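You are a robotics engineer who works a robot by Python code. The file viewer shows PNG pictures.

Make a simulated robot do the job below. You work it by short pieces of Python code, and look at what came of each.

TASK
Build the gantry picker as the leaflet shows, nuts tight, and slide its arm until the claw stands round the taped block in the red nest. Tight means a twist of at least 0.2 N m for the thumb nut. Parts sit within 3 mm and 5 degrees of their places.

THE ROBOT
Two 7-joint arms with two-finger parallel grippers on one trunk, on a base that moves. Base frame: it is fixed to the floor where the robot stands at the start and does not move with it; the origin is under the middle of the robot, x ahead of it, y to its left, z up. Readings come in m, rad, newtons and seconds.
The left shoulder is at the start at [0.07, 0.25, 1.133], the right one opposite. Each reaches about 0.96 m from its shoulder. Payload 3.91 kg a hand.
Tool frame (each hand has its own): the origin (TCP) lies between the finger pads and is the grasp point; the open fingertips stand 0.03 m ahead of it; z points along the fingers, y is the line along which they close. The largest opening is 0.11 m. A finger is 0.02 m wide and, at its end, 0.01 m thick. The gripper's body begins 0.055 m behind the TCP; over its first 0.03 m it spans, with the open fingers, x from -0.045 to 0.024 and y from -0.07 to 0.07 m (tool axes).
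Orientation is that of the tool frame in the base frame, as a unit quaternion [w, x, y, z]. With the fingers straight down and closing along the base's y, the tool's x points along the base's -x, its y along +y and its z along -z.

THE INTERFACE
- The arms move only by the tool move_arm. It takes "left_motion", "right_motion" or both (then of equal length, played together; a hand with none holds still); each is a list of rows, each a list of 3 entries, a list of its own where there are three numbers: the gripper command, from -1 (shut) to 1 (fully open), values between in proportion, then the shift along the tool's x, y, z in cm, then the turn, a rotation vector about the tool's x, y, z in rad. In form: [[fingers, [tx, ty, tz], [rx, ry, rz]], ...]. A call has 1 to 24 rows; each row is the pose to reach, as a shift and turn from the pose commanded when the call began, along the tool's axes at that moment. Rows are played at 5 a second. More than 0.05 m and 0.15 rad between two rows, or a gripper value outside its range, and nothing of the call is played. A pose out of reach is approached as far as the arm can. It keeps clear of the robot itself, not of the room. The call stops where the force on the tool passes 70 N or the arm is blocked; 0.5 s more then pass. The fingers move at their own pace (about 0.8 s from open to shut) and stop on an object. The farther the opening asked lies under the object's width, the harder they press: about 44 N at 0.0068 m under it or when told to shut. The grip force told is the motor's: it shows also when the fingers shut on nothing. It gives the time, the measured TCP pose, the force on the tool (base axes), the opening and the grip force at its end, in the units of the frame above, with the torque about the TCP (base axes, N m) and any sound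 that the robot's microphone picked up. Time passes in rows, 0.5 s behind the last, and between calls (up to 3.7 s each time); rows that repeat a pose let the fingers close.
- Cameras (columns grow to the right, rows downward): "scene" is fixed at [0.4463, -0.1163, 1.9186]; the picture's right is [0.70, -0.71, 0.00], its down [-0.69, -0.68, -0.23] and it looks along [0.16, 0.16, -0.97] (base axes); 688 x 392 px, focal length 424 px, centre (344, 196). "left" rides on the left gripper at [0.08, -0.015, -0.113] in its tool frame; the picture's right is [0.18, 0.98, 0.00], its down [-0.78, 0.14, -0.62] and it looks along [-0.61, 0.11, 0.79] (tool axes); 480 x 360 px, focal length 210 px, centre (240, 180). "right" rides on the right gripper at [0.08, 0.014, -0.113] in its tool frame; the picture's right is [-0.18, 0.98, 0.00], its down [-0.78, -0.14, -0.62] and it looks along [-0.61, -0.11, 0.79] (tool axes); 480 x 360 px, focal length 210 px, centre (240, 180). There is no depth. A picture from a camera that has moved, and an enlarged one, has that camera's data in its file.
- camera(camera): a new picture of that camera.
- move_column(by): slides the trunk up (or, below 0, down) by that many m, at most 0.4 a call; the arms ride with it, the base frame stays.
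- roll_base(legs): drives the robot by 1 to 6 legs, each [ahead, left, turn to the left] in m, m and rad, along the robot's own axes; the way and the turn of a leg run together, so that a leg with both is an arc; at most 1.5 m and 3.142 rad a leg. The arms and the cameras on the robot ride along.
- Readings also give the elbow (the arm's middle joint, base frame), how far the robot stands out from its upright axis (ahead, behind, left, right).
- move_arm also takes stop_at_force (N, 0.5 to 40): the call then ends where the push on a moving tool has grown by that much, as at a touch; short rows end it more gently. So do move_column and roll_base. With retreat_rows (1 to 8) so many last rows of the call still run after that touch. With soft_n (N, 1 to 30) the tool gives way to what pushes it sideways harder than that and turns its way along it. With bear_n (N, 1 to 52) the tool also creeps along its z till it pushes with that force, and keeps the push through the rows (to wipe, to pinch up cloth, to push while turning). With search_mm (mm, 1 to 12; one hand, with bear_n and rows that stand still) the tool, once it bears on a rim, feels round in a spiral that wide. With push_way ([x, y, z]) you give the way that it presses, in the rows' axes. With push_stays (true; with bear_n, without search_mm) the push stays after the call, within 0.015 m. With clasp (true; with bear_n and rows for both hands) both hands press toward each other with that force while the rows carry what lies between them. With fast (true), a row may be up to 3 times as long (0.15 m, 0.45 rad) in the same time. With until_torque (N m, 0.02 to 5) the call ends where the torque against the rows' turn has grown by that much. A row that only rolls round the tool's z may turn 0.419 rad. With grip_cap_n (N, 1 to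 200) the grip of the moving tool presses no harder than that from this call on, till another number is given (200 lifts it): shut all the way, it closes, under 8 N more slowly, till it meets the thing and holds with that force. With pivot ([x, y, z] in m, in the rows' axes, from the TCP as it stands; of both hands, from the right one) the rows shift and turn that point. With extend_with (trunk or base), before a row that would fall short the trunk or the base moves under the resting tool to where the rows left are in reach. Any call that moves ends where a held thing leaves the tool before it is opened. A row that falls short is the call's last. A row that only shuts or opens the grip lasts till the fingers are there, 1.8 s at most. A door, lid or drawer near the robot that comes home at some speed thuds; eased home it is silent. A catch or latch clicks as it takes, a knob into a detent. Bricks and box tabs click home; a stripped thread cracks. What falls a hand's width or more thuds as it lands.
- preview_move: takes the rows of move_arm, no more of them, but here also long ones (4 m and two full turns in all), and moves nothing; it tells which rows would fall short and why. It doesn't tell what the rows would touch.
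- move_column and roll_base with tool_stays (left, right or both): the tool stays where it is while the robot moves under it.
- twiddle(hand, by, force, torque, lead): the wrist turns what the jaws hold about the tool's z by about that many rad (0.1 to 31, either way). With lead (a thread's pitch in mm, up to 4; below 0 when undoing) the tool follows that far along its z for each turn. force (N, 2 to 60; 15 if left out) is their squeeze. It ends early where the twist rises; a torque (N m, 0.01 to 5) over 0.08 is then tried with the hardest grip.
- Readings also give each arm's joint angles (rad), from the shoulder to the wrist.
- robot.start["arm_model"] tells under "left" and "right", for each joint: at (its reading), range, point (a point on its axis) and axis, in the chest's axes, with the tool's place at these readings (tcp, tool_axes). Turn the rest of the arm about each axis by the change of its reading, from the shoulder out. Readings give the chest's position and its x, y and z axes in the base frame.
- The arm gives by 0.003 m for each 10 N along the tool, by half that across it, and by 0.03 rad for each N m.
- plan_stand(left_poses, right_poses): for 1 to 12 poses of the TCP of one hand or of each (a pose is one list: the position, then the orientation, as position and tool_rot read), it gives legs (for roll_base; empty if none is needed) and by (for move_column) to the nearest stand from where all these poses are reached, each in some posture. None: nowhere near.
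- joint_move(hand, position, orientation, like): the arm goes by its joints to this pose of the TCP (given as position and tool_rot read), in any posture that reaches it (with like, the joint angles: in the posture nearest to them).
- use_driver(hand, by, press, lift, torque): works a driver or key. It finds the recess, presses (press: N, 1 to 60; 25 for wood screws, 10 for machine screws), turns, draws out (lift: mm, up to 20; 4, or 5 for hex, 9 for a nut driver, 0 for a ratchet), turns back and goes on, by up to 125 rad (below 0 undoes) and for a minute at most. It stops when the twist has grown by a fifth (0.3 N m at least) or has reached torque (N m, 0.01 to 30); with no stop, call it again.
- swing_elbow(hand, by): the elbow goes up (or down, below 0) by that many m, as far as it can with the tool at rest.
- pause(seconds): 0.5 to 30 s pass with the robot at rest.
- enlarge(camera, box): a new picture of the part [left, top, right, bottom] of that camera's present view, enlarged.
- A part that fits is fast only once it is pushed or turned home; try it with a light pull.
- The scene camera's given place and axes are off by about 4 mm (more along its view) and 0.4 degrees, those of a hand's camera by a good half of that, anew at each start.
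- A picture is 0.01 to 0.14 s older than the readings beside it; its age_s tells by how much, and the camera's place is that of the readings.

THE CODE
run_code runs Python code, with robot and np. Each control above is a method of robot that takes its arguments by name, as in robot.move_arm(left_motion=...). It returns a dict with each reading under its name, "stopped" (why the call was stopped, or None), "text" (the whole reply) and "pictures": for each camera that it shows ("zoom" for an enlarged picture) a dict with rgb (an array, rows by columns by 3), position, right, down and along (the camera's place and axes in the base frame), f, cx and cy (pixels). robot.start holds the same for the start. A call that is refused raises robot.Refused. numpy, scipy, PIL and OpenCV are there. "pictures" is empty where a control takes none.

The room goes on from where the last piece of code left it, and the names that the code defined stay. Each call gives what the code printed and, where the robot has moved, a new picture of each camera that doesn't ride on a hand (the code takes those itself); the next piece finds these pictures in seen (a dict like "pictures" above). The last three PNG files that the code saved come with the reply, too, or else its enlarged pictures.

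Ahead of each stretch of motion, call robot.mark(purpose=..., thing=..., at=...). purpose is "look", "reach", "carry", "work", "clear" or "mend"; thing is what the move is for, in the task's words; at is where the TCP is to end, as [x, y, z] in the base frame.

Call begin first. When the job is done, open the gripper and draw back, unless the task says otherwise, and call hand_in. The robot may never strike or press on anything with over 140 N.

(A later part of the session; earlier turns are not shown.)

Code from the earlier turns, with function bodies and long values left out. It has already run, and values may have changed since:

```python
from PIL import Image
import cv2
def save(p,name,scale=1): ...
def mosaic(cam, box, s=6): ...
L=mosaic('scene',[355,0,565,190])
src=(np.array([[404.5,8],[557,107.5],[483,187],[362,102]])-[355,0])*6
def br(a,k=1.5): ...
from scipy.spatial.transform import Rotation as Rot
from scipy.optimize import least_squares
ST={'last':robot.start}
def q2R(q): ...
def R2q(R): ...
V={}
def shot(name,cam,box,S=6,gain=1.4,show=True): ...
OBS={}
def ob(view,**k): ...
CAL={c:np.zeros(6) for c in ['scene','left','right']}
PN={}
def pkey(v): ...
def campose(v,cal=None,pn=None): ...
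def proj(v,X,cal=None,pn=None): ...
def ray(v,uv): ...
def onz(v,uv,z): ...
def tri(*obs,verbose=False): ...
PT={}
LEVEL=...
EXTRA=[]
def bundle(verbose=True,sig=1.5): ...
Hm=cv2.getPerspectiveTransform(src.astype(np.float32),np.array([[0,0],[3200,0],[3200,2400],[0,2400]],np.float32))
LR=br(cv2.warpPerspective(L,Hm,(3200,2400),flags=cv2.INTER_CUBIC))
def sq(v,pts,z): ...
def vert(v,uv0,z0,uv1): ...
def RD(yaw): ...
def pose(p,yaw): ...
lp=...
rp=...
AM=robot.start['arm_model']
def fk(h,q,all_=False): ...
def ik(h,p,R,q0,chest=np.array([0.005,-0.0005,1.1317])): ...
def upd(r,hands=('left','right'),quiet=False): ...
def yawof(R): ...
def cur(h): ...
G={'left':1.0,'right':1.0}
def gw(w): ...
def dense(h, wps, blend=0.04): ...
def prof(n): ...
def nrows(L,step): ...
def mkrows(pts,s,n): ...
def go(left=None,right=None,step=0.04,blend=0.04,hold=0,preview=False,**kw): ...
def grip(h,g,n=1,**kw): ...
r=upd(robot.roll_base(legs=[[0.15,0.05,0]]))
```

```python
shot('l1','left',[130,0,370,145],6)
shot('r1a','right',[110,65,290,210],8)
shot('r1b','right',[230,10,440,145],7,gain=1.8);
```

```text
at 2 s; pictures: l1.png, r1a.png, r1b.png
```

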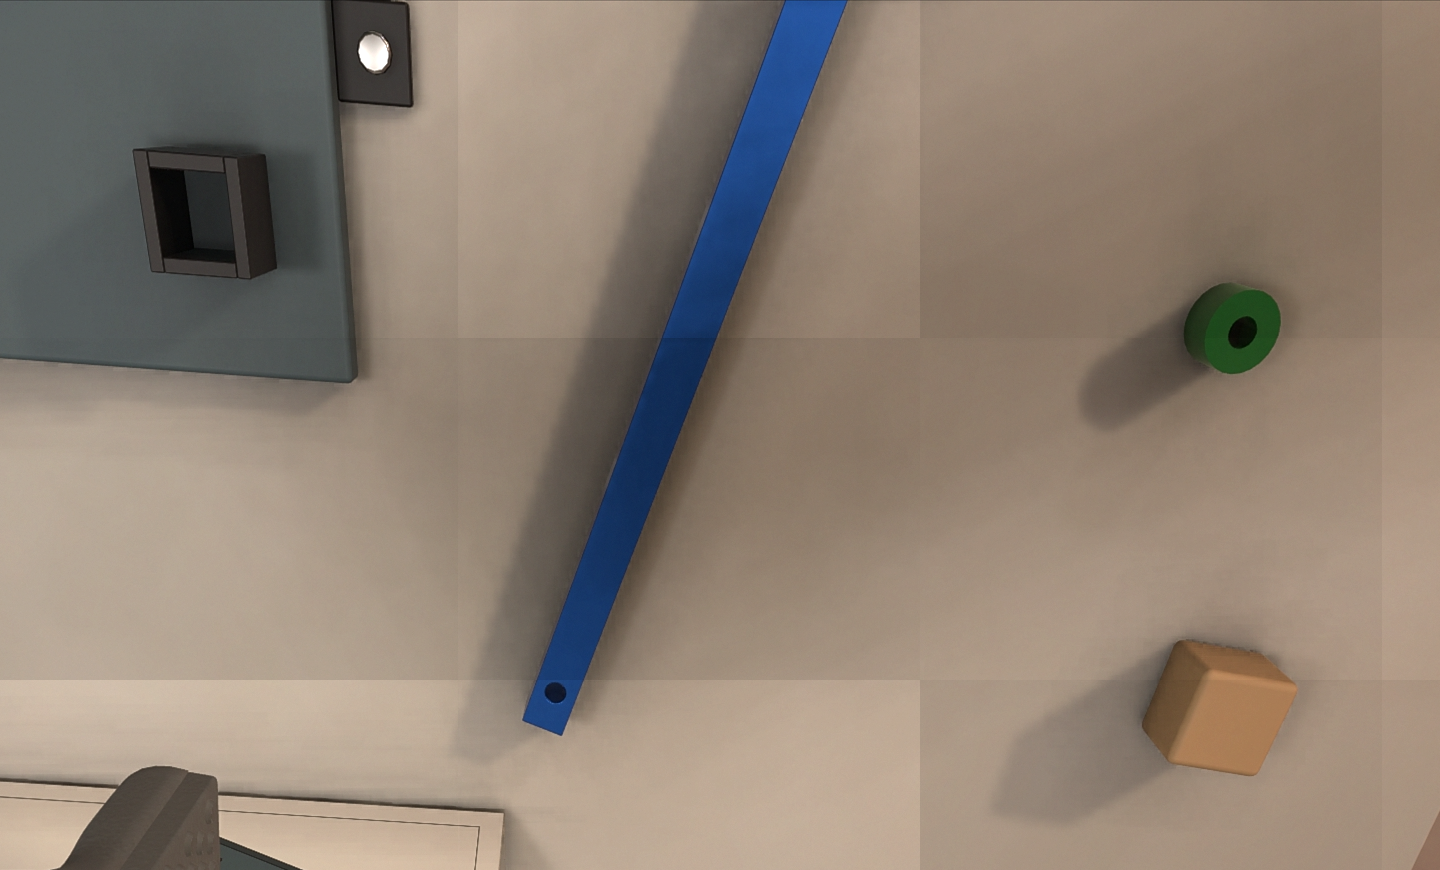

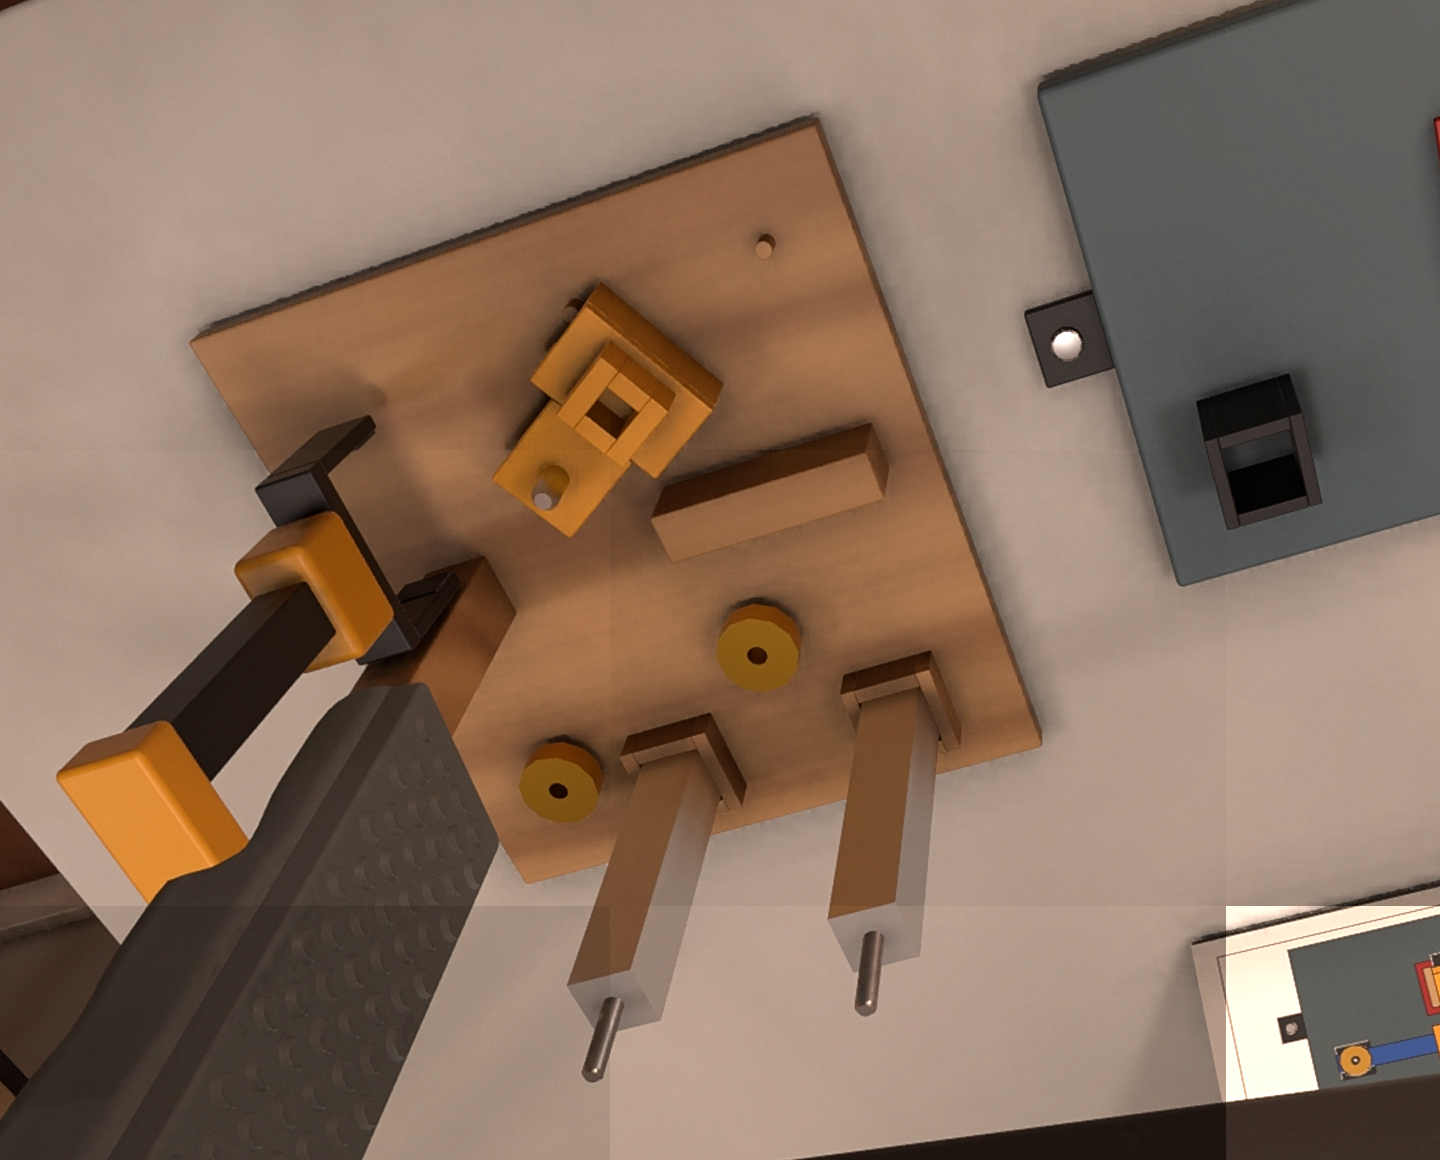

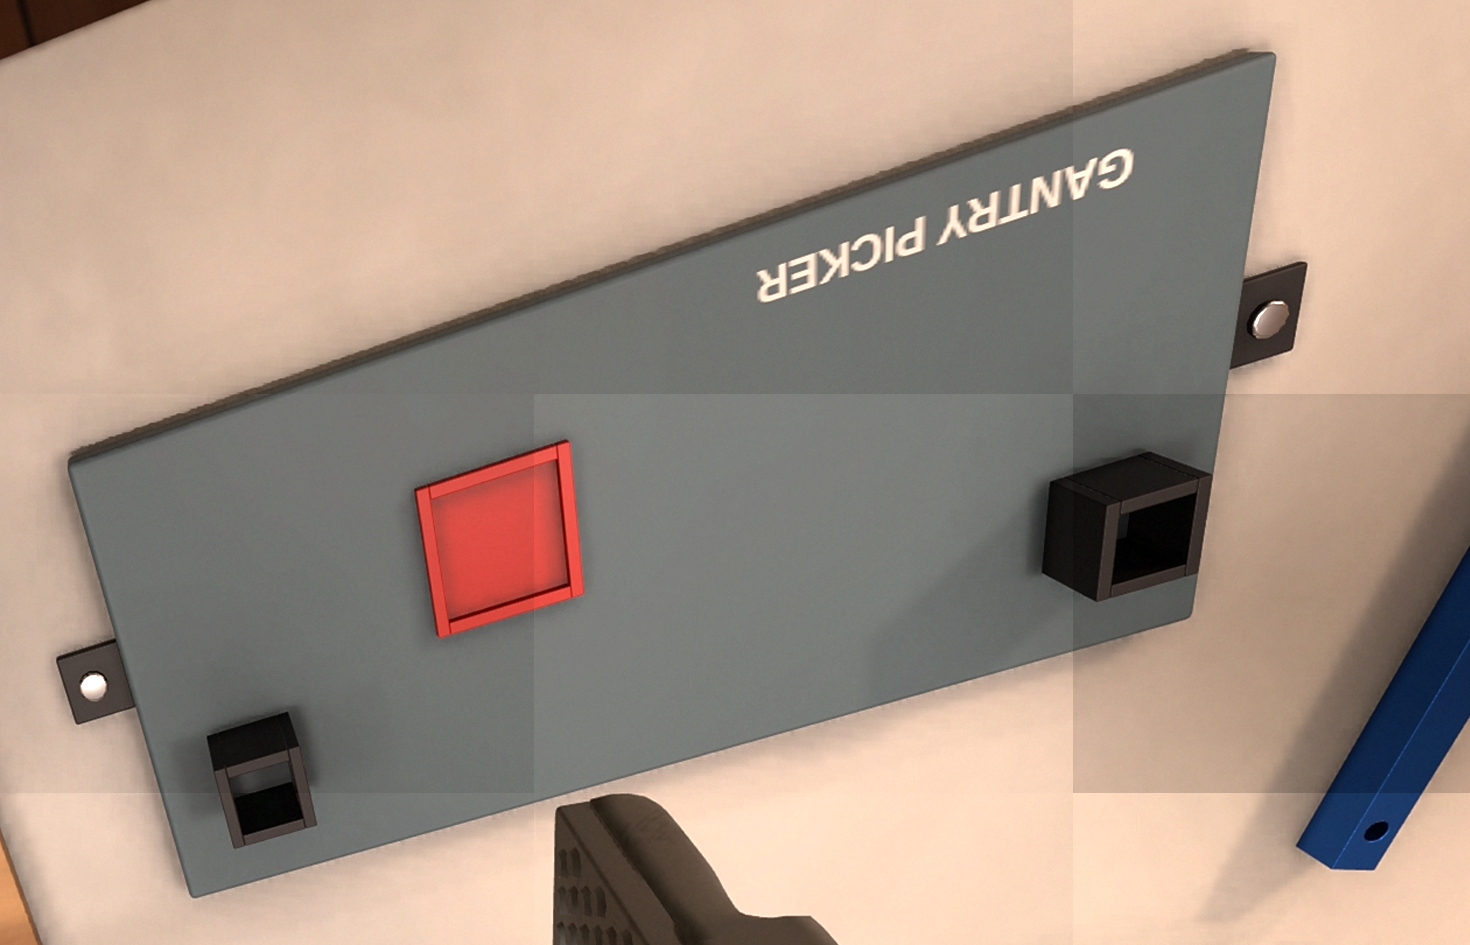

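```python
ob('l1',scL=(374,51),LNR=(133,149),LNL=(238,157),LFL=(251,279),LFR=(151,271),pFL=(351,383),bF=(555,692),green=(1242,332),bFL=(562,736),bFR=(522,720))
ob('l0b',green=(764,790),bFL=(204,1062),bFR=(172,1051),bNL=(554,366),bNR=(511,345))
ob('s_a',bFL=(1123,637),bFR=(1141,662),bNL=(583,968),bNR=(602,994))
ob('r1a',tNL=(818,123),tNR=(191,342),tFL=(1040,745),tFR=(527,884),peg1=(764,249),pin=(543,501),nut1=(757,655),nut2=(558,791),scR=(1066,344),
   RNR=(1204,441),RNL=(1301,412),RFL=(1322,503),RFR=(1228,529),
   aNR=(828,919),aNL=(895,902),aFL=(920,956),bbNR=(567,987),bbNL=(631,970),bbFL=(661,1020),atip=(865,1008),btip=(592,1075),
   cNR=(604,358),cNL=(660,407),cFL=(613,463),cFR=(557,416),ctR=(494,479),ctL=(569,537),crFR=(531,380),crFL=(654,478))
ob('s_tray',tFR=(1188,550),aNL=(717,215),aFL=(762,150),aNR=(786,267),bbNL=(1003,423),bbFL=(1048,356),bbNR=(1077,476),atip=(820,189),btip=(1118,403),
   cNL=(445,707),cFL=(533,718),cFR=(528,810),cNR=(439,799),ctL=(664,730),ctR=(657,841),crFL=(535,679),crFR=(522,854))
ob('r0t',cNR=(627,376),cNL=(703,432),cFL=(638,498),cFR=(562,443),ctR=(459,495),ctL=(550,561),crFR=(522,388),nut1=(772,686),nut2=(494,840),tFR=(428,936),tFL=(1123,777))
ob('r1b',pNR=(68,465),pNL=(1277,55),pFL=(1190,618),pFR=(192,898),scR=(93,686),scL=(1271,320),nNR=(415,490),nNL=(569,441),nFL=(583,594),nFR=(439,637),
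   LNR=(1106,506),LNL=(1212,474),LFL=(1198,573),LFR=(1097,601),bF=(1376,830),bFL=(1374,870),bFR=(1332,869))
LEVEL+= [['aNR','aNL','aFL','bbNR','bbNL','bbFL'],['atip','btip'],['cNR','cNL','cFL','cFR'],['ctR','ctL','crFR','crFL']]
LEVEL[4]+=['bFL','bFR','bNL','bNR']; LEVEL[6]+=['tFR']
s=bundle()
def ctr(pre): return np.mean([PT[pre+k] for k in ('FL','FR','NL','NR')],0)
def syaw(pre):
    u=PT[pre+'FL']+PT[pre+'FR']-PT[pre+'NL']-PT[pre+'NR']; v=PT[pre+'FL']-PT[pre+'FR']+PT[pre+'NL']-PT[pre+'NR']
    return np.degrees(np.arctan2(u[1]-v[0],u[0]+v[1])).round(2),(np.linalg.norm(u)*500).round(1),(np.linalg.norm(v)*500).round(1)
for p in 'pLRntcb': print(p,ctr(p),syaw(p))
for n in ['aNR','aNL','aFL','bbNR','bbNL','bbFL','atip','btip','nut1','nut2','green','pin','ctL','ctR','bN','bF','tab']: print(n,PT[n])
for z in (0.808,0.812): sq('l1',[(1207,670),(1299,682),(1255,777),(1167,765)],z); sq('s_a',[(691,333),(743,377),(693,430)],z)
```

```text
scene [ 0.6226 -0.1708 -2.2985  3.3235 -3.0161  6.6769]
left [-1.5861 -1.3613 -1.2168  2.8113 -0.5249 -0.9615]
right [ 2.4664  0.5399  0.7214  1.8579 -3.7738  6.8878]
l0a rms 1.70 [('pNL', np.float64(5.4))]
l0b rms 0.64 []
l1 rms 0.57 []
r0 rms 1.04 []
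r0t rms 1.05 []
r1a rms 2.24 [('cNR', np.float64(3.6)), ('cNL', np.float64(5.6)), ('cFL', np.float64(8.7))]
r1b rms 0.92 []
s_a rms 0.87 []
s_b rms 2.02 [('LNR', np.float64(6.2)), ('LNL', np.float64(4.7))]
s_tray rms 1.35 [('cNL', np.float64(3.7))]
p [ 0.6677 -0.0116  0.7902] (np.float64(6.56), np.float64(153.6), np.float64(338.6))
L [0.6844 0.1263 0.8232] (np.float64(6.36), np.float64(28.3), np.float64(28.3))
R [ 0.7154 -0.1419  0.8232] (np.float64(6.4), np.float64(28.4), np.float64(28.2))
n [ 0.6576 -0.058   0.7944] (np.float64(6.46), np.float64(46.6), np.float64(46.6))
t [ 0.7227 -0.3368  0.7901] (np.float64(6.57), np.float64(208.7), np.float64(199.1))
c [ 0.6614 -0.32    0.8279] (np.float64(-52.9), np.float64(22.6), np.float64(21.5))
b [0.6799 0.2727 0.7998] (np.float64(-12.35), np.float64(298.3), np.float64(15.5))
aNR [ 0.7783 -0.2795  0.9215]
aNL [ 0.7763 -0.2599  0.9215]
aFL [ 0.7958 -0.2576  0.9215]
bbNR [ 0.7879 -0.359   0.9215]
bbNL [ 0.7854 -0.339   0.9215]
bbFL [ 0.8049 -0.3367  0.9215]
atip [ 0.788  -0.269   0.9503]
btip [ 0.7973 -0.3484  0.9503]
nut1 [ 0.7543 -0.3083  0.8061]
nut2 [ 0.792  -0.3903  0.8061]
green [0.6589 0.4397 0.7993]
pin [ 0.6822 -0.3477  0.8293]
ctL [ 0.7012 -0.3505  0.8133]
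ctR [ 0.6791 -0.3664  0.8132]
bN [0.5483 0.3017 0.7998]
bF [0.811  0.2437 0.7998]
tab [0.4236 0.5644 0.7731]
c [0.7754 0.4896 0.808 ] len [34.4808 36.7205 34.6796 36.3066] ang [  93.1091    2.0939  -87.5815 -178.2275]
c [0.7815 0.4835 0.808 ] len [35.377  36.6166 52.2418] ang [ -88.1556 -175.1267   47.4232]
c [0.7742 0.4874 0.812 ] len [34.1704 36.3899 34.3674 35.9798] ang [  93.1091    2.0939  -87.5815 -178.2275]
c [0.7803 0.4813 0.812 ] len [35.2499 36.485  52.054 ] ang [ -88.1556 -175.1267   47.4232]
at 2 s; pictures: none, as the robot has not moved
```

```python
robot.mark(purpose='reach',thing='taped block',at=[0.774,0.487,0.822])
r=go(left=[([0.774,0.487,0.95],2),([0.774,0.487,0.875],2,gw(0.06))],step=0.045)
shot('l2','left',[100,0,380,200],5)
shot('s2','scene',[230,30,350,130],8);
```

```text
t 5.4 stopped: None {"left joints allow a turn about the tool's z of": [0.349, -5.585]}
  left [0.7737 0.4874 0.8758] yaw 1.95 zax [-0.     0.002] F [-0.2, -0.3, -0.2] T [0.04, 0.0, -0.01] w 0.0603 g 0.0 q [ 1.48  1.05 -1.61  1.52 -1.61  1.45 -2.64]
at 5 s; pictures: scene, l2.png, s2.png
```

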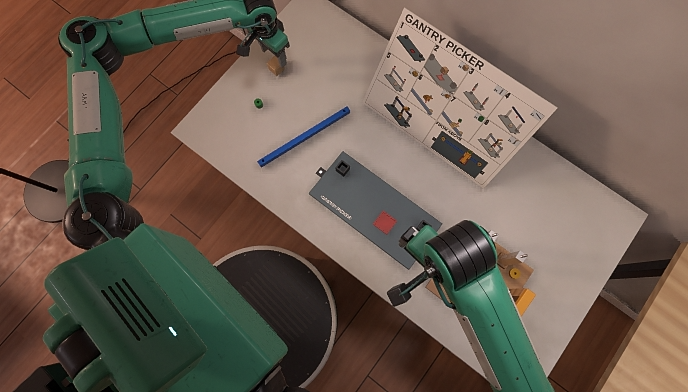

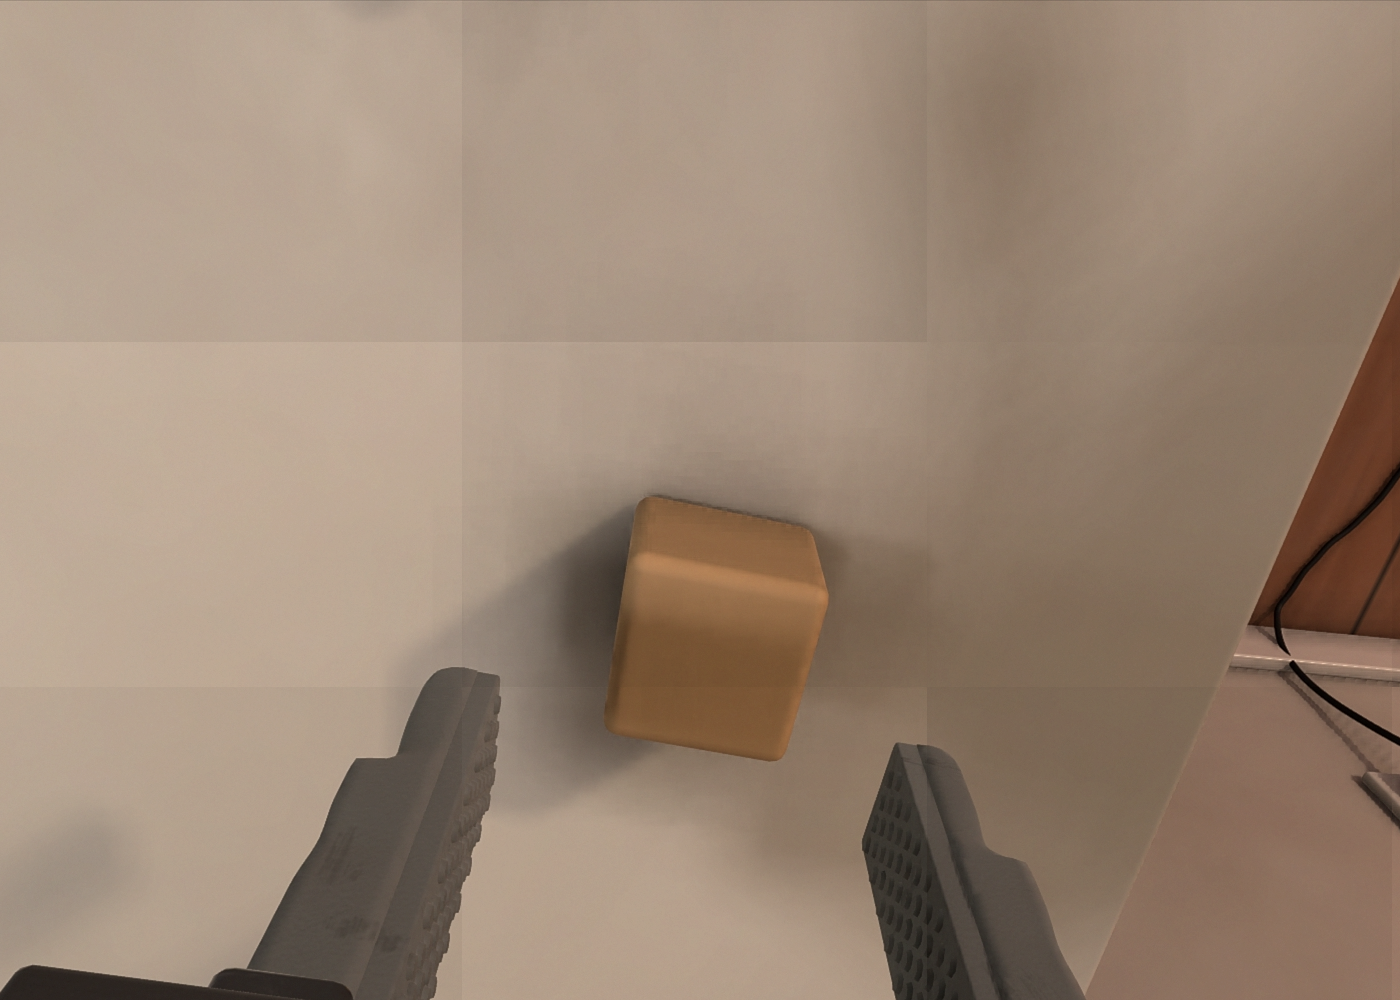

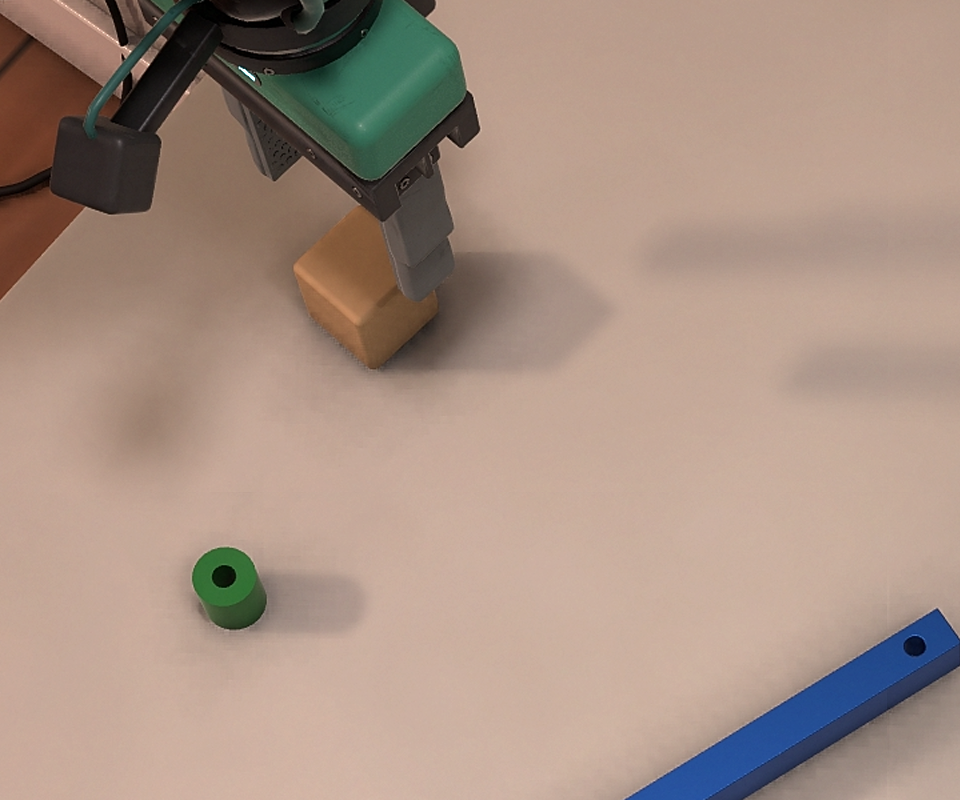

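```python
def tray_(v,uv):
    v=V[v]; p,d=ray(v,uv); return v['tR'].T@(p-v['tp']), v['tR'].T@d
def tplane(v,uv,ax,val):
    p,d=tray_(v,uv); return p+d*(val-p[ax])/d[ax]
FING=[('l2',(500,677),1,-1,.0603),('l2',(897,743),1,1,.0603),('l2',(862,843),-1,1,.0603),
('l0a',(998,597),1,-1,.1099),('l0a',(1000,733),-1,-1,.1099),('l0b',(657,922),1,1,.1099),('l0b',(604,1035),-1,1,.1099),
('r0',(866,273),1,1,.1098),('r0',(864,411),-1,1,.1098),('r1a',(427,685),1,-1,.1098),('r1a',(498,843),-1,-1,.1098)]
for v,uv,sx,sy,w in FING: print(v,sx,sy,w/2,tplane(v,uv,2,0.03),tplane(v,uv,1,sy*w/2))
def boxedges(c,size,R):
    c=np.array(c); h=np.array(size)/2; E=[]
    import itertools
    for a in range(3):
        o=[i for i in range(3) if i!=a]
        for s1,s2 in itertools.product((-1,1),(-1,1)):
            p=np.zeros(3);p[o[0]]=s1*h[o[0]];p[o[1]]=s2*h[o[1]];q=p.copy();p[a]=-h[a];q[a]=h[a]
            E.append(np.array([c+R@p,c+R@q]))
    return E
def Rz(y): return Rot.from_euler('z',y,degrees=True).as_matrix()
def circ(c,r,R=np.eye(3)):
    t=np.linspace(0,2*np.pi,49); return [np.array(c)+(np.c_[np.cos(t),np.sin(t),0*t]*r)@R.T]
def overlay(v,E,name=None,crop=None,gain=1.4,col=(0,255,255),k=1):
    im=br(V[v]['rgb'],gain).copy()
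    if k!=1: im=cv2.resize(im,None,fx=k,fy=k,interpolation=cv2.INTER_CUBIC)
    for e in E:
        cv2.polylines(im,[np.round((proj(v,e)*k-.5)*16).astype(np.int32)],False,col,1,cv2.LINE_AA,4)
    if crop: im=im[int(crop[1]*k):int(crop[3]*k),int(crop[0]*k):int(crop[2]*k)]
    if name: Image.fromarray(im).save(name)
    return im
ob('s2',green=(224,576),bF=(914,645))
bundle(False)
for z in (0.810,0.814): sq('l2',[(632,553),(832,588),(781,765),(601,733)],z); sq('l1',[(1207,670),(1299,682),(1255,777),(1167,765)],z)
print(vert('l2',(641,492),0.778,(632,553)))
```

```text
l2 1 -1 0.03015 [ 0.0088 -0.0339  0.03  ] [ 0.0248 -0.0301 -0.0013]
l2 1 1 0.03015 [0.0086 0.0278 0.03  ] [0.0047 0.0301 0.0378]
l2 -1 1 0.03015 [-0.0107  0.0275  0.03  ] [-0.0162  0.0301  0.0386]
l0a 1 -1 0.05495 [ 0.0097 -0.0562  0.03  ] [ 0.0119 -0.0549  0.0258]
l0a -1 -1 0.05495 [-0.0096 -0.0566  0.03  ] [-0.0061 -0.0549  0.0245]
l0b 1 1 0.05495 [0.0092 0.054  0.03  ] [0.0082 0.0549 0.032 ]
l0b -1 1 0.05495 [-0.0095  0.0536  0.03  ] [-0.0112  0.0549  0.0327]
r0 1 1 0.0549 [0.0076 0.0556 0.03  ] [0.009  0.0549 0.0273]
r0 -1 1 0.0549 [-0.0115  0.0556  0.03  ] [-0.0097  0.0549  0.0272]
r1a 1 -1 0.0549 [ 0.0088 -0.0566  0.03  ] [ 0.0105 -0.0549  0.0267]
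r1a -1 -1 0.0549 [-0.0101 -0.057   0.03  ] [-0.0076 -0.0549  0.026 ]
c [0.7739 0.4876 0.81  ] len [35.6952 36.7866 35.9573 35.9198] ang [  92.1276    0.7238  -89.2656 -179.7114]
c [0.7748 0.4889 0.81  ] len [34.3767 36.5908 34.5743 36.1758] ang [  93.1036    2.0964  -87.5909 -178.2241]
c [0.7721 0.4871 0.814 ] len [34.9032 35.9704 35.1595 35.1228] ang [  92.1276    0.7238  -89.2656 -179.7114]
c [0.7736 0.4867 0.814 ] len [34.0661 36.2601 34.2619 35.8489] ang [  93.1036    2.0964  -87.5909 -178.2241]
(array([0.7556, 0.4696, 0.778 ]), array([0.7556, 0.4695, 0.8122]))
at 5 s; pictures: none, as the robot has not moved
```

```python
def fingres(P,cal,pn):
    r=[]
    for v,uv,sx,sy,w in FING:
        if w<0.1: continue
        vv=V[v]; X=vv['tp']+vv['tR']@np.array([sx*.0095,sy*(w/2+.001),.03])
        r.append((proj(v,X,cal,{})-uv)/2.5)
    return np.array(r)
EXTRA.append(fingres)
ob('l2',kNR=(632,553),kNL=(832,588),kFL=(781,765),kFR=(601,733)); 
def dcen(p):
    p=[np.r_[x,1.] for x in p]; c=np.cross(np.cross(p[0],p[2]),np.cross(p[1],p[3])); return c[:2]/c[2]
ob('l2',blk=dcen([(632,553),(832,588),(781,765),(601,733)])); ob('l1',blk=dcen([(1205,669),(1299,682),(1255,777),(1165,765)]))
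for k in [('r1a','cNR'),('r1a','cNL'),('r1a','cFL'),('s_b','LNR'),('s_b','LNL'),('l0a','pNL')]: OBS.pop(k)
bundle(); print(fingres(0,CAL,PN).T)
for p in 'pLRntcb': print(p,ctr(p),syaw(p))
print(PT['blk'],PT['green'],PT['tab'])
sq('l2',[(632,553),(832,588),(781,765),(601,733)],PT['blk'][2])
overlay('l2',boxedges(PT['blk']-[0,0,.018],[.036]*3,Rz(1.3)),'o.png',crop=[550,450,900,800],k=2);
```

```text
scene [ 1.9941  0.1368 -2.5637  3.9073 -5.5366  3.823 ]
left [-1.3589 -0.4822 -2.9901  5.0761  4.3745 -2.0249]
right [ 2.4883 -0.6029  1.1587  0.8264 -0.7539  4.5126]
l0a rms 1.18 []
l0b rms 0.68 []
l1 rms 0.60 []
l2 rms 0.26 []
r0 rms 1.01 []
r0t rms 1.07 []
r1a rms 1.00 []
r1b rms 0.72 []
s2 rms 1.34 []
s_a rms 0.96 []
s_b rms 0.92 []
s_tray rms 1.04 []
[[-1.0122 -0.0503  0.2654  0.9901 -0.7147 -0.9916  0.0434  1.3937]
 [ 0.7408 -0.5189  0.0077  0.4965 -3.4928 -3.0305  1.294   1.4036]]
p [ 0.6672 -0.0102  0.79  ] (np.float64(6.75), np.float64(153.6), np.float64(338.6))
L [0.6833 0.1276 0.8228] (np.float64(6.82), np.float64(28.5), np.float64(28.4))
R [ 0.7152 -0.1404  0.8228] (np.float64(6.6), np.float64(28.4), np.float64(28.2))
n [ 0.6571 -0.0567  0.7941] (np.float64(6.66), np.float64(46.6), np.float64(46.6))
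t [ 0.7232 -0.3352  0.7896] (np.float64(6.75), np.float64(208.7), np.float64(199.0))
c [ 0.6622 -0.3187  0.8266] (np.float64(-52.47), np.float64(22.7), np.float64(22.2))
b [0.6785 0.2748 0.799 ] (np.float64(-12.19), np.float64(299.1), np.float64(15.6))
[0.7706 0.4879 0.8166] [0.6565 0.4421 0.8003] [0.4213 0.5597 0.7834]
c [0.7706 0.4881 0.8166] len [34.7117 35.7242 34.9496 34.8685] ang [  92.3007    0.9088  -89.1132 -179.499 ]
at 5 s; pictures: o.png
```

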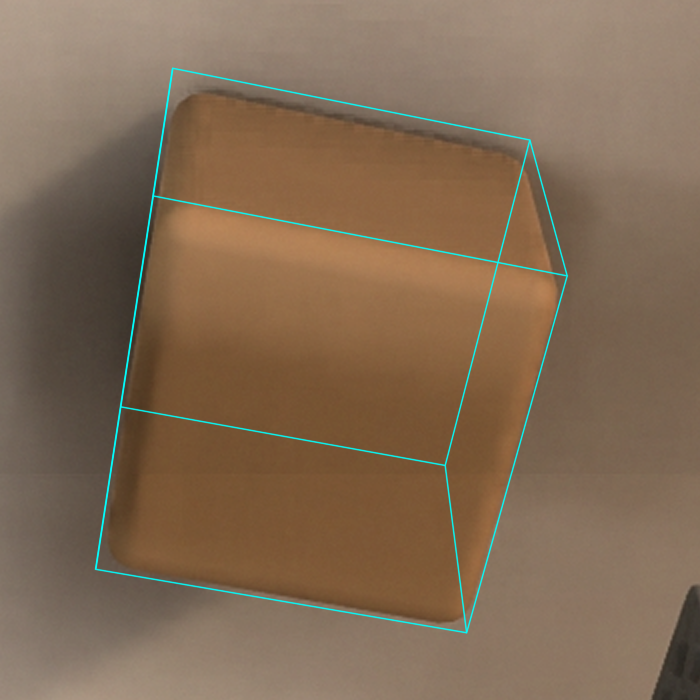

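```python
r=go(left=[([0.7715,0.4885,0.823],1.3)],step=0.025)
r=grip('left',-1,grip_cap_n=30)
shot('l3','left',[150,100,330,240],6)
if 0.030<r['left_gripper_width']<0.04:
    N=ctr('n')
    robot.mark(purpose='carry',thing='taped block',at=[N[0],N[1],0.835])
    r=go(left=[([0.7715,0.4885,0.91],1.3),([N[0],N[1]+0.02,0.91],6.75),([N[0],N[1],0.85],6.75)],
         right=[([0.788,-0.267,1.07],6.75),([0.788,-0.267,0.995],6.75,gw(0.05))],step=0.045)
    shot('l4','left',[20,60,480,240],3)
    shot('l4z','left',[150,90,330,240],6)
```

```text
t 6.7 stopped: None {"left joints allow a turn about the tool's z of": [0.349, -5.585]}
  left [0.7713 0.4886 0.8233] yaw 1.38 zax [-0.002  0.002] F [-0.2, 0.3, -0.3] T [0.01, 0.0, 0.01] w 0.0603 g 0.0 q [ 1.4   1.04 -1.62  1.49 -1.65  1.36 -2.65]
t 7.8 stopped: None {'left_mean force': [-0.13, 0.09, 0.13], 'right_mean force': [0.14, 0.09, 0.39], "left joints allow a turn about the tool's z of": [0.349, -5.585]}
  left [0.7711 0.4887 0.8228] yaw 1.49 zax [-0.0019 -0.004 ] F [0.0, 0.8, 1.0] T [-0.01, 0.01, -0.02] w 0.0347 g 29.0 q [ 1.4   1.04 -1.62  1.49 -1.64  1.36 -2.66]
t 12.4 stopped: None {"left joints allow a turn about the tool's z of": [1.396, -4.712], "right joints allow a turn about the tool's z of": [5.585, -0.349]}
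  left [ 0.6576 -0.0567  0.8485] yaw 6.65 zax [0.0078 0.0045] F [1.0, 0.2, 0.2] T [-0.01, 0.01, 0.0] w 0.0347 g 28.4 q [ 1.44  0.08 -1.66  1.59 -1.72  1.48 -1.5 ]
  right [ 0.7873 -0.2665  0.9961] yaw 6.77 zax [-0.0001  0.002 ] F [-0.5, 0.0, -0.2] T [0.0, -0.02, 0.0] w 0.0499 g 0.0 q [ 1.68  0.87 -1.59  1.58 -1.5   1.64 -2.54]
at 12 s; pictures: scene, l3.png, l4.png, l4z.png
```

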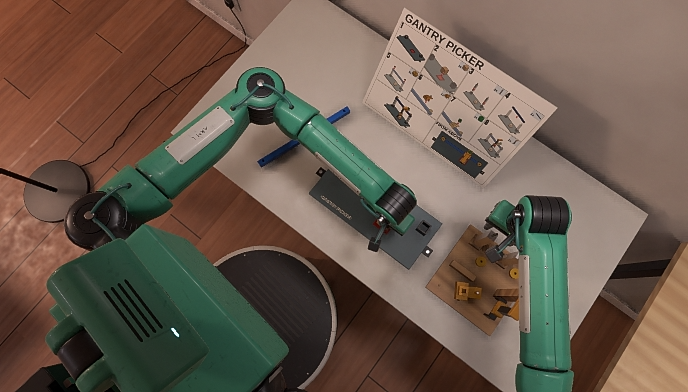

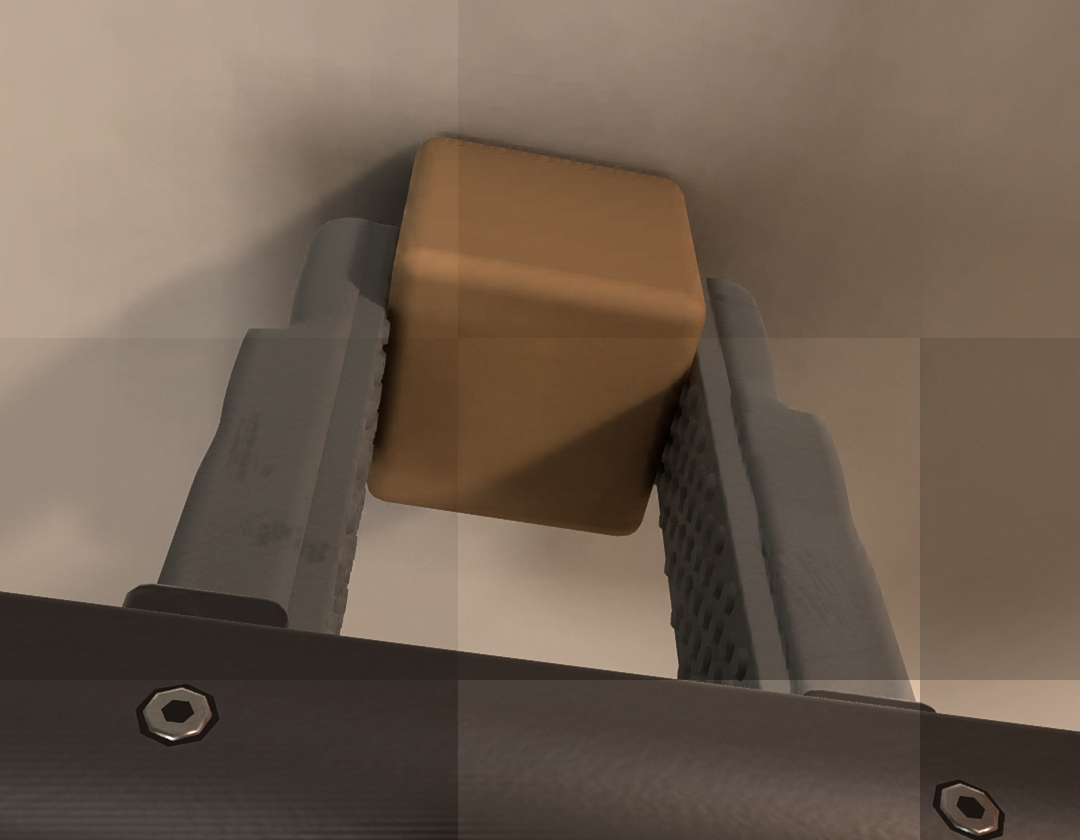

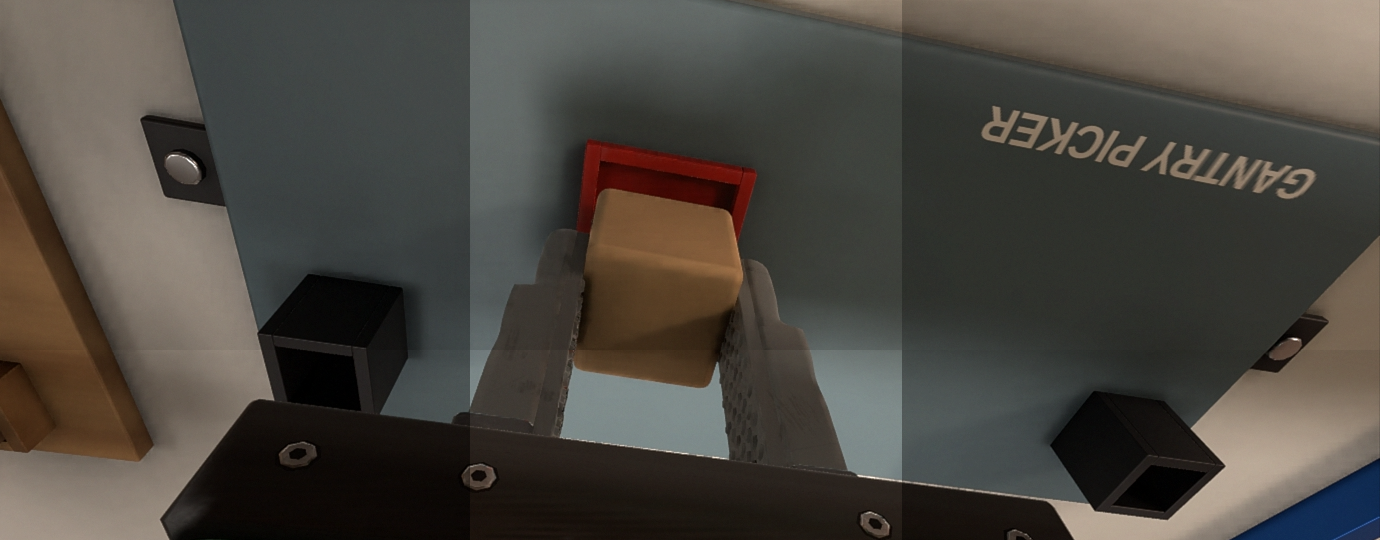

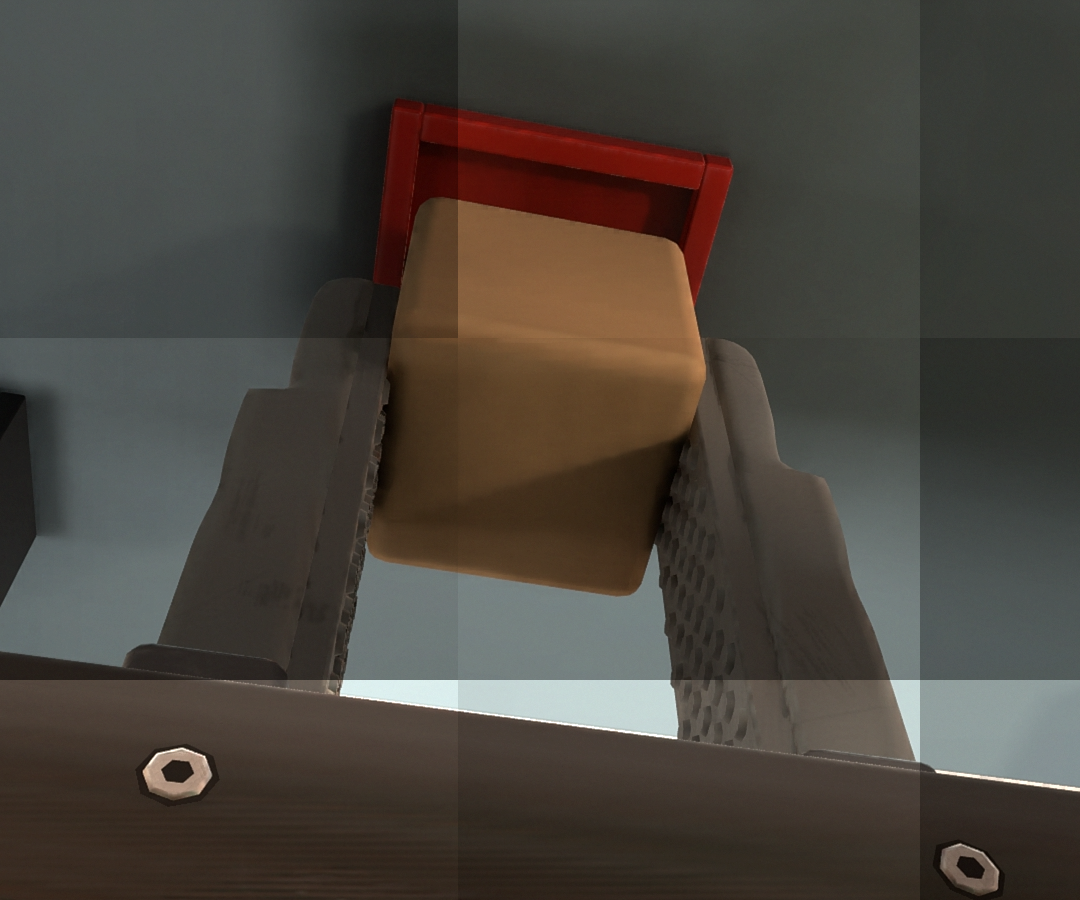

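```python
ob('l4',scR=(182,167),scL=(1287,349),RNR=(257,333),RNL=(366,349),LNR=(1149,456),LNL=(1225,466),LFL=(1168,520),LFR=(1095,511),tFL=(138,461))
ob('l4z',nNR=(394,101),nNL=(735,160))
bundle()
for p in 'pLRn': print(p,ctr(p),syaw(p))
print(PT['blk'])
def tsq(v,pts,z):
    P=np.array([tplane(v,p,2,z) for p in pts]); d=np.roll(P,-1,0)-P
    print('tool c',P.mean(0)*1e3,'len',np.linalg.norm(d,axis=1)*1e3,'ang',np.degrees(np.arctan2(d[:,1],d[:,0])))
    return P
for z in (.007,.009): tsq('l4z',[(392,317),(711,364),(633,600),(364,556)],z)
print(tplane('l4z',(705,338),2,.03),tplane('l4z',(246,390),2,.01),tplane('l4z',(826,477),2,.01))
print(tplane('l0a',(779,691),2,.01),tplane('l0b',(835,1066),2,.01))
print(tplane('l2',(356,758),2,.01),tplane('l2',(1027,863),2,.01))
v=V['l4z']
E=boxedges(v['tp']+v['tR']@[0,-0.001,0.026],[.036]*3,v['tR'])+boxedges(ctr('n'),[.0466,.0466,0],Rz(6.75))+boxedges(ctr('n'),[.0386,.0386,0],Rz(6.75))
overlay('l4z',E,'o.png',crop=[300,50,800,650],k=1.5)
shot('r2','right',[100,0,480,220],4);
```

```text
scene [ 2.3357 -0.0049 -2.0116  3.5924 -6.1104  4.7362]
left [-1.2499 -0.3658 -2.9319  5.7643  3.6075 -1.78  ]
right [ 2.4965 -0.4003  1.1211  1.9731 -0.8246  5.2859]
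l0a rms 1.17 []
l0b rms 0.70 []
l1 rms 0.57 []
l2 rms 0.05 []
l4 rms 1.14 []
l4z rms 1.59 []
r0 rms 1.01 []
r0t rms 1.07 []
r1a rms 1.03 []
r1b rms 0.82 []
s2 rms 1.33 []
s_a rms 0.92 []
s_b rms 1.19 []
s_tray rms 1.04 []
p [ 0.6666 -0.0101  0.7905] (np.float64(6.69), np.float64(153.4), np.float64(338.3))
L [0.6829 0.1275 0.8233] (np.float64(6.74), np.float64(28.4), np.float64(28.3))
R [ 0.7145 -0.1403  0.8233] (np.float64(6.53), np.float64(28.3), np.float64(28.2))
n [ 0.6564 -0.0567  0.7943] (np.float64(6.67), np.float64(46.9), np.float64(46.7))
[0.7708 0.4879 0.816 ]
tool c [ 1.5537 -1.1526  7.    ] len [35.2072 34.7215 34.2021 33.141 ] ang [  88.9306 -178.7857  -88.464    -0.4762]
tool c [ 0.214  -0.9283  9.    ] len [35.7858 35.2921 34.7642 33.6856] ang [  88.9306 -178.7857  -88.464    -0.4762]
[0.0103 0.0207 0.03  ] [ 0.0043 -0.0341  0.01  ] [0.0048 0.035  0.01  ]
[ 0.0041 -0.0744  0.01  ] [0.0041 0.0756 0.01  ]
[ 0.0031 -0.0497  0.01  ] [0.003  0.0478 0.01  ]
at 12 s; pictures: o.png, r2.png
```

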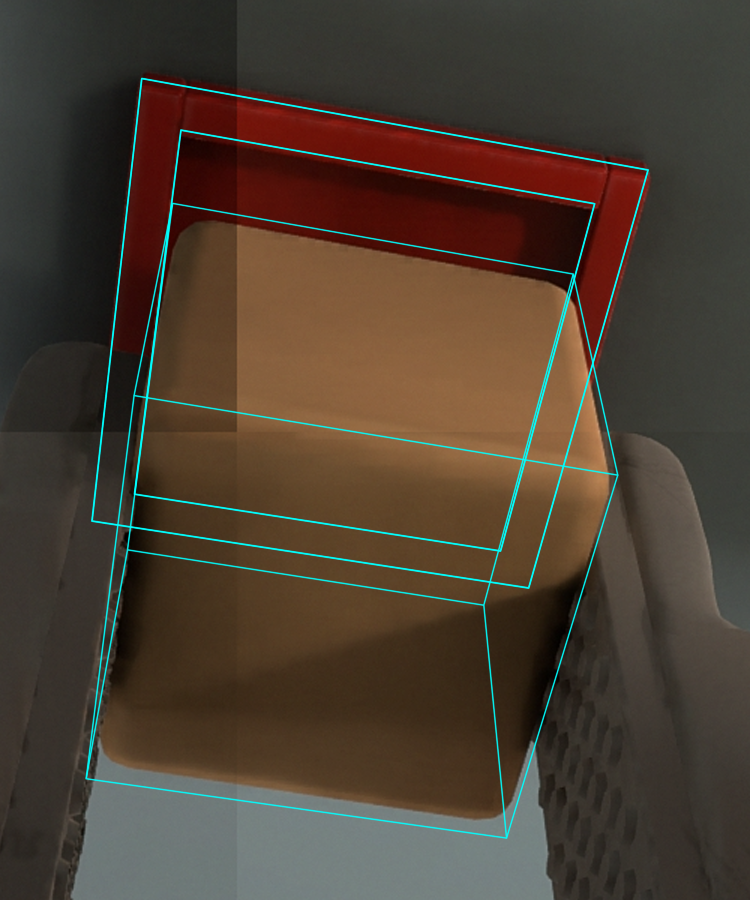

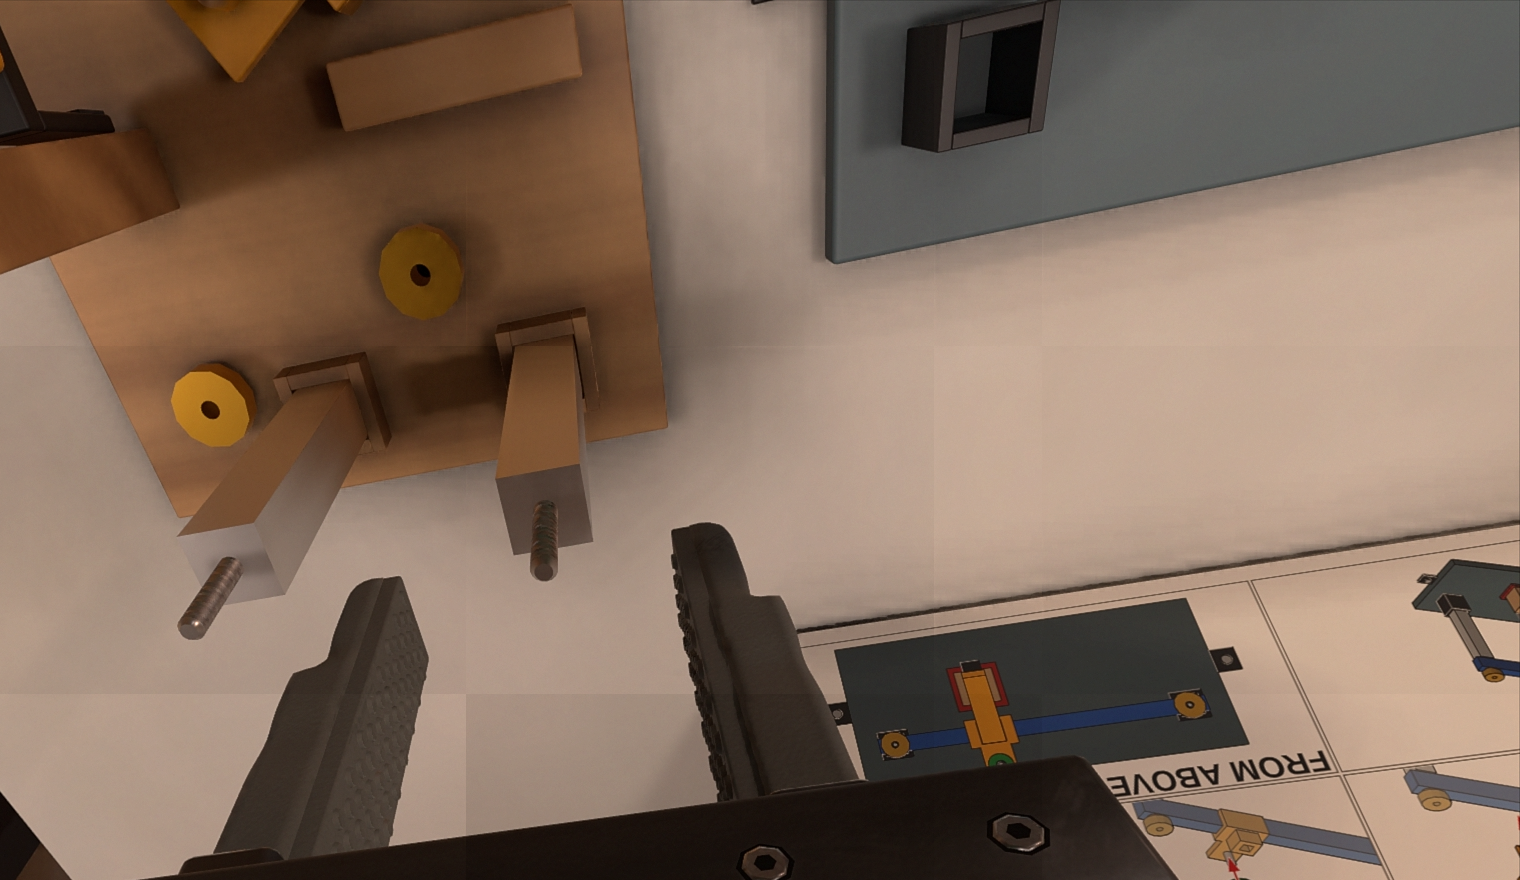

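```python
r=go(left=[([0.6566,-0.0559,0.843],6.7),([0.6566,-0.0559,0.832],6.7)],step=0.004,blend=0.002,stop_at_force=5)
print(r['text'])
shot('l5','left',[150,90,330,240],5);
```

```text
t 13.9 stopped: None {"left joints allow a turn about the tool's z of": [1.396, -4.712]}
  left [ 0.6552 -0.0559  0.8346] yaw 6.77 zax [ 0.0002 -0.004 ] F [1.2, 0.2, 3.5] T [-0.06, -0.01, -0.02] w 0.0347 g 29.1 q [ 1.42  0.08 -1.67  1.59 -1.73  1.46 -1.5 ]
time_s: 13.9
left_position: [0.6552, -0.0559, 0.8346]
left_tool_rot: [0.0, -0.059, 0.998, -0.002]
left_force: [1.2, 0.2, 3.5]
left_ft_torque: [-0.06, -0.01, -0.02]
left_gripper_width: 0.0347
left_grip_force: 29.1
left_joint angles: [1.417, 0.084, -1.669, 1.592, -1.731, 1.461, -1.501]
left_elbow: [0.6137, 0.3099, 1.0691]
right_position: [0.7873, -0.2665, 0.9963]
right_tool_rot: [0.0, -0.059, 0.998, 0.001]
right_force: [-0.4, 0.3, -0.3]
right_ft_torque: [-0.02, 0.02, 0.01]
right_gripper_width: 0.0499
right_grip_force: 0.0
right_joint angles: [1.684, 0.866, -1.588, 1.583, -1.499, 1.637, -2.543]
right_elbow: [0.4913, -0.4963, 1.1637]
left joints allow a turn about the tool's z of: [1.396, -4.712]
trunk travel left (down, up): [-0.568, 0.372]
robot x, y, heading: [0.1502, 0.0499, 0.0]
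stands out: [0.693, 0.29, 0.322, 0.617]
chest position: [0.1535, 0.047, 1.1327]
chest axes: [[1.0, -0.0001, -0.004], [0.0001, 1.0, 0.0013], [0.004, -0.0013, 1.0]]
at 14 s; pictures: scene, l5.png
```

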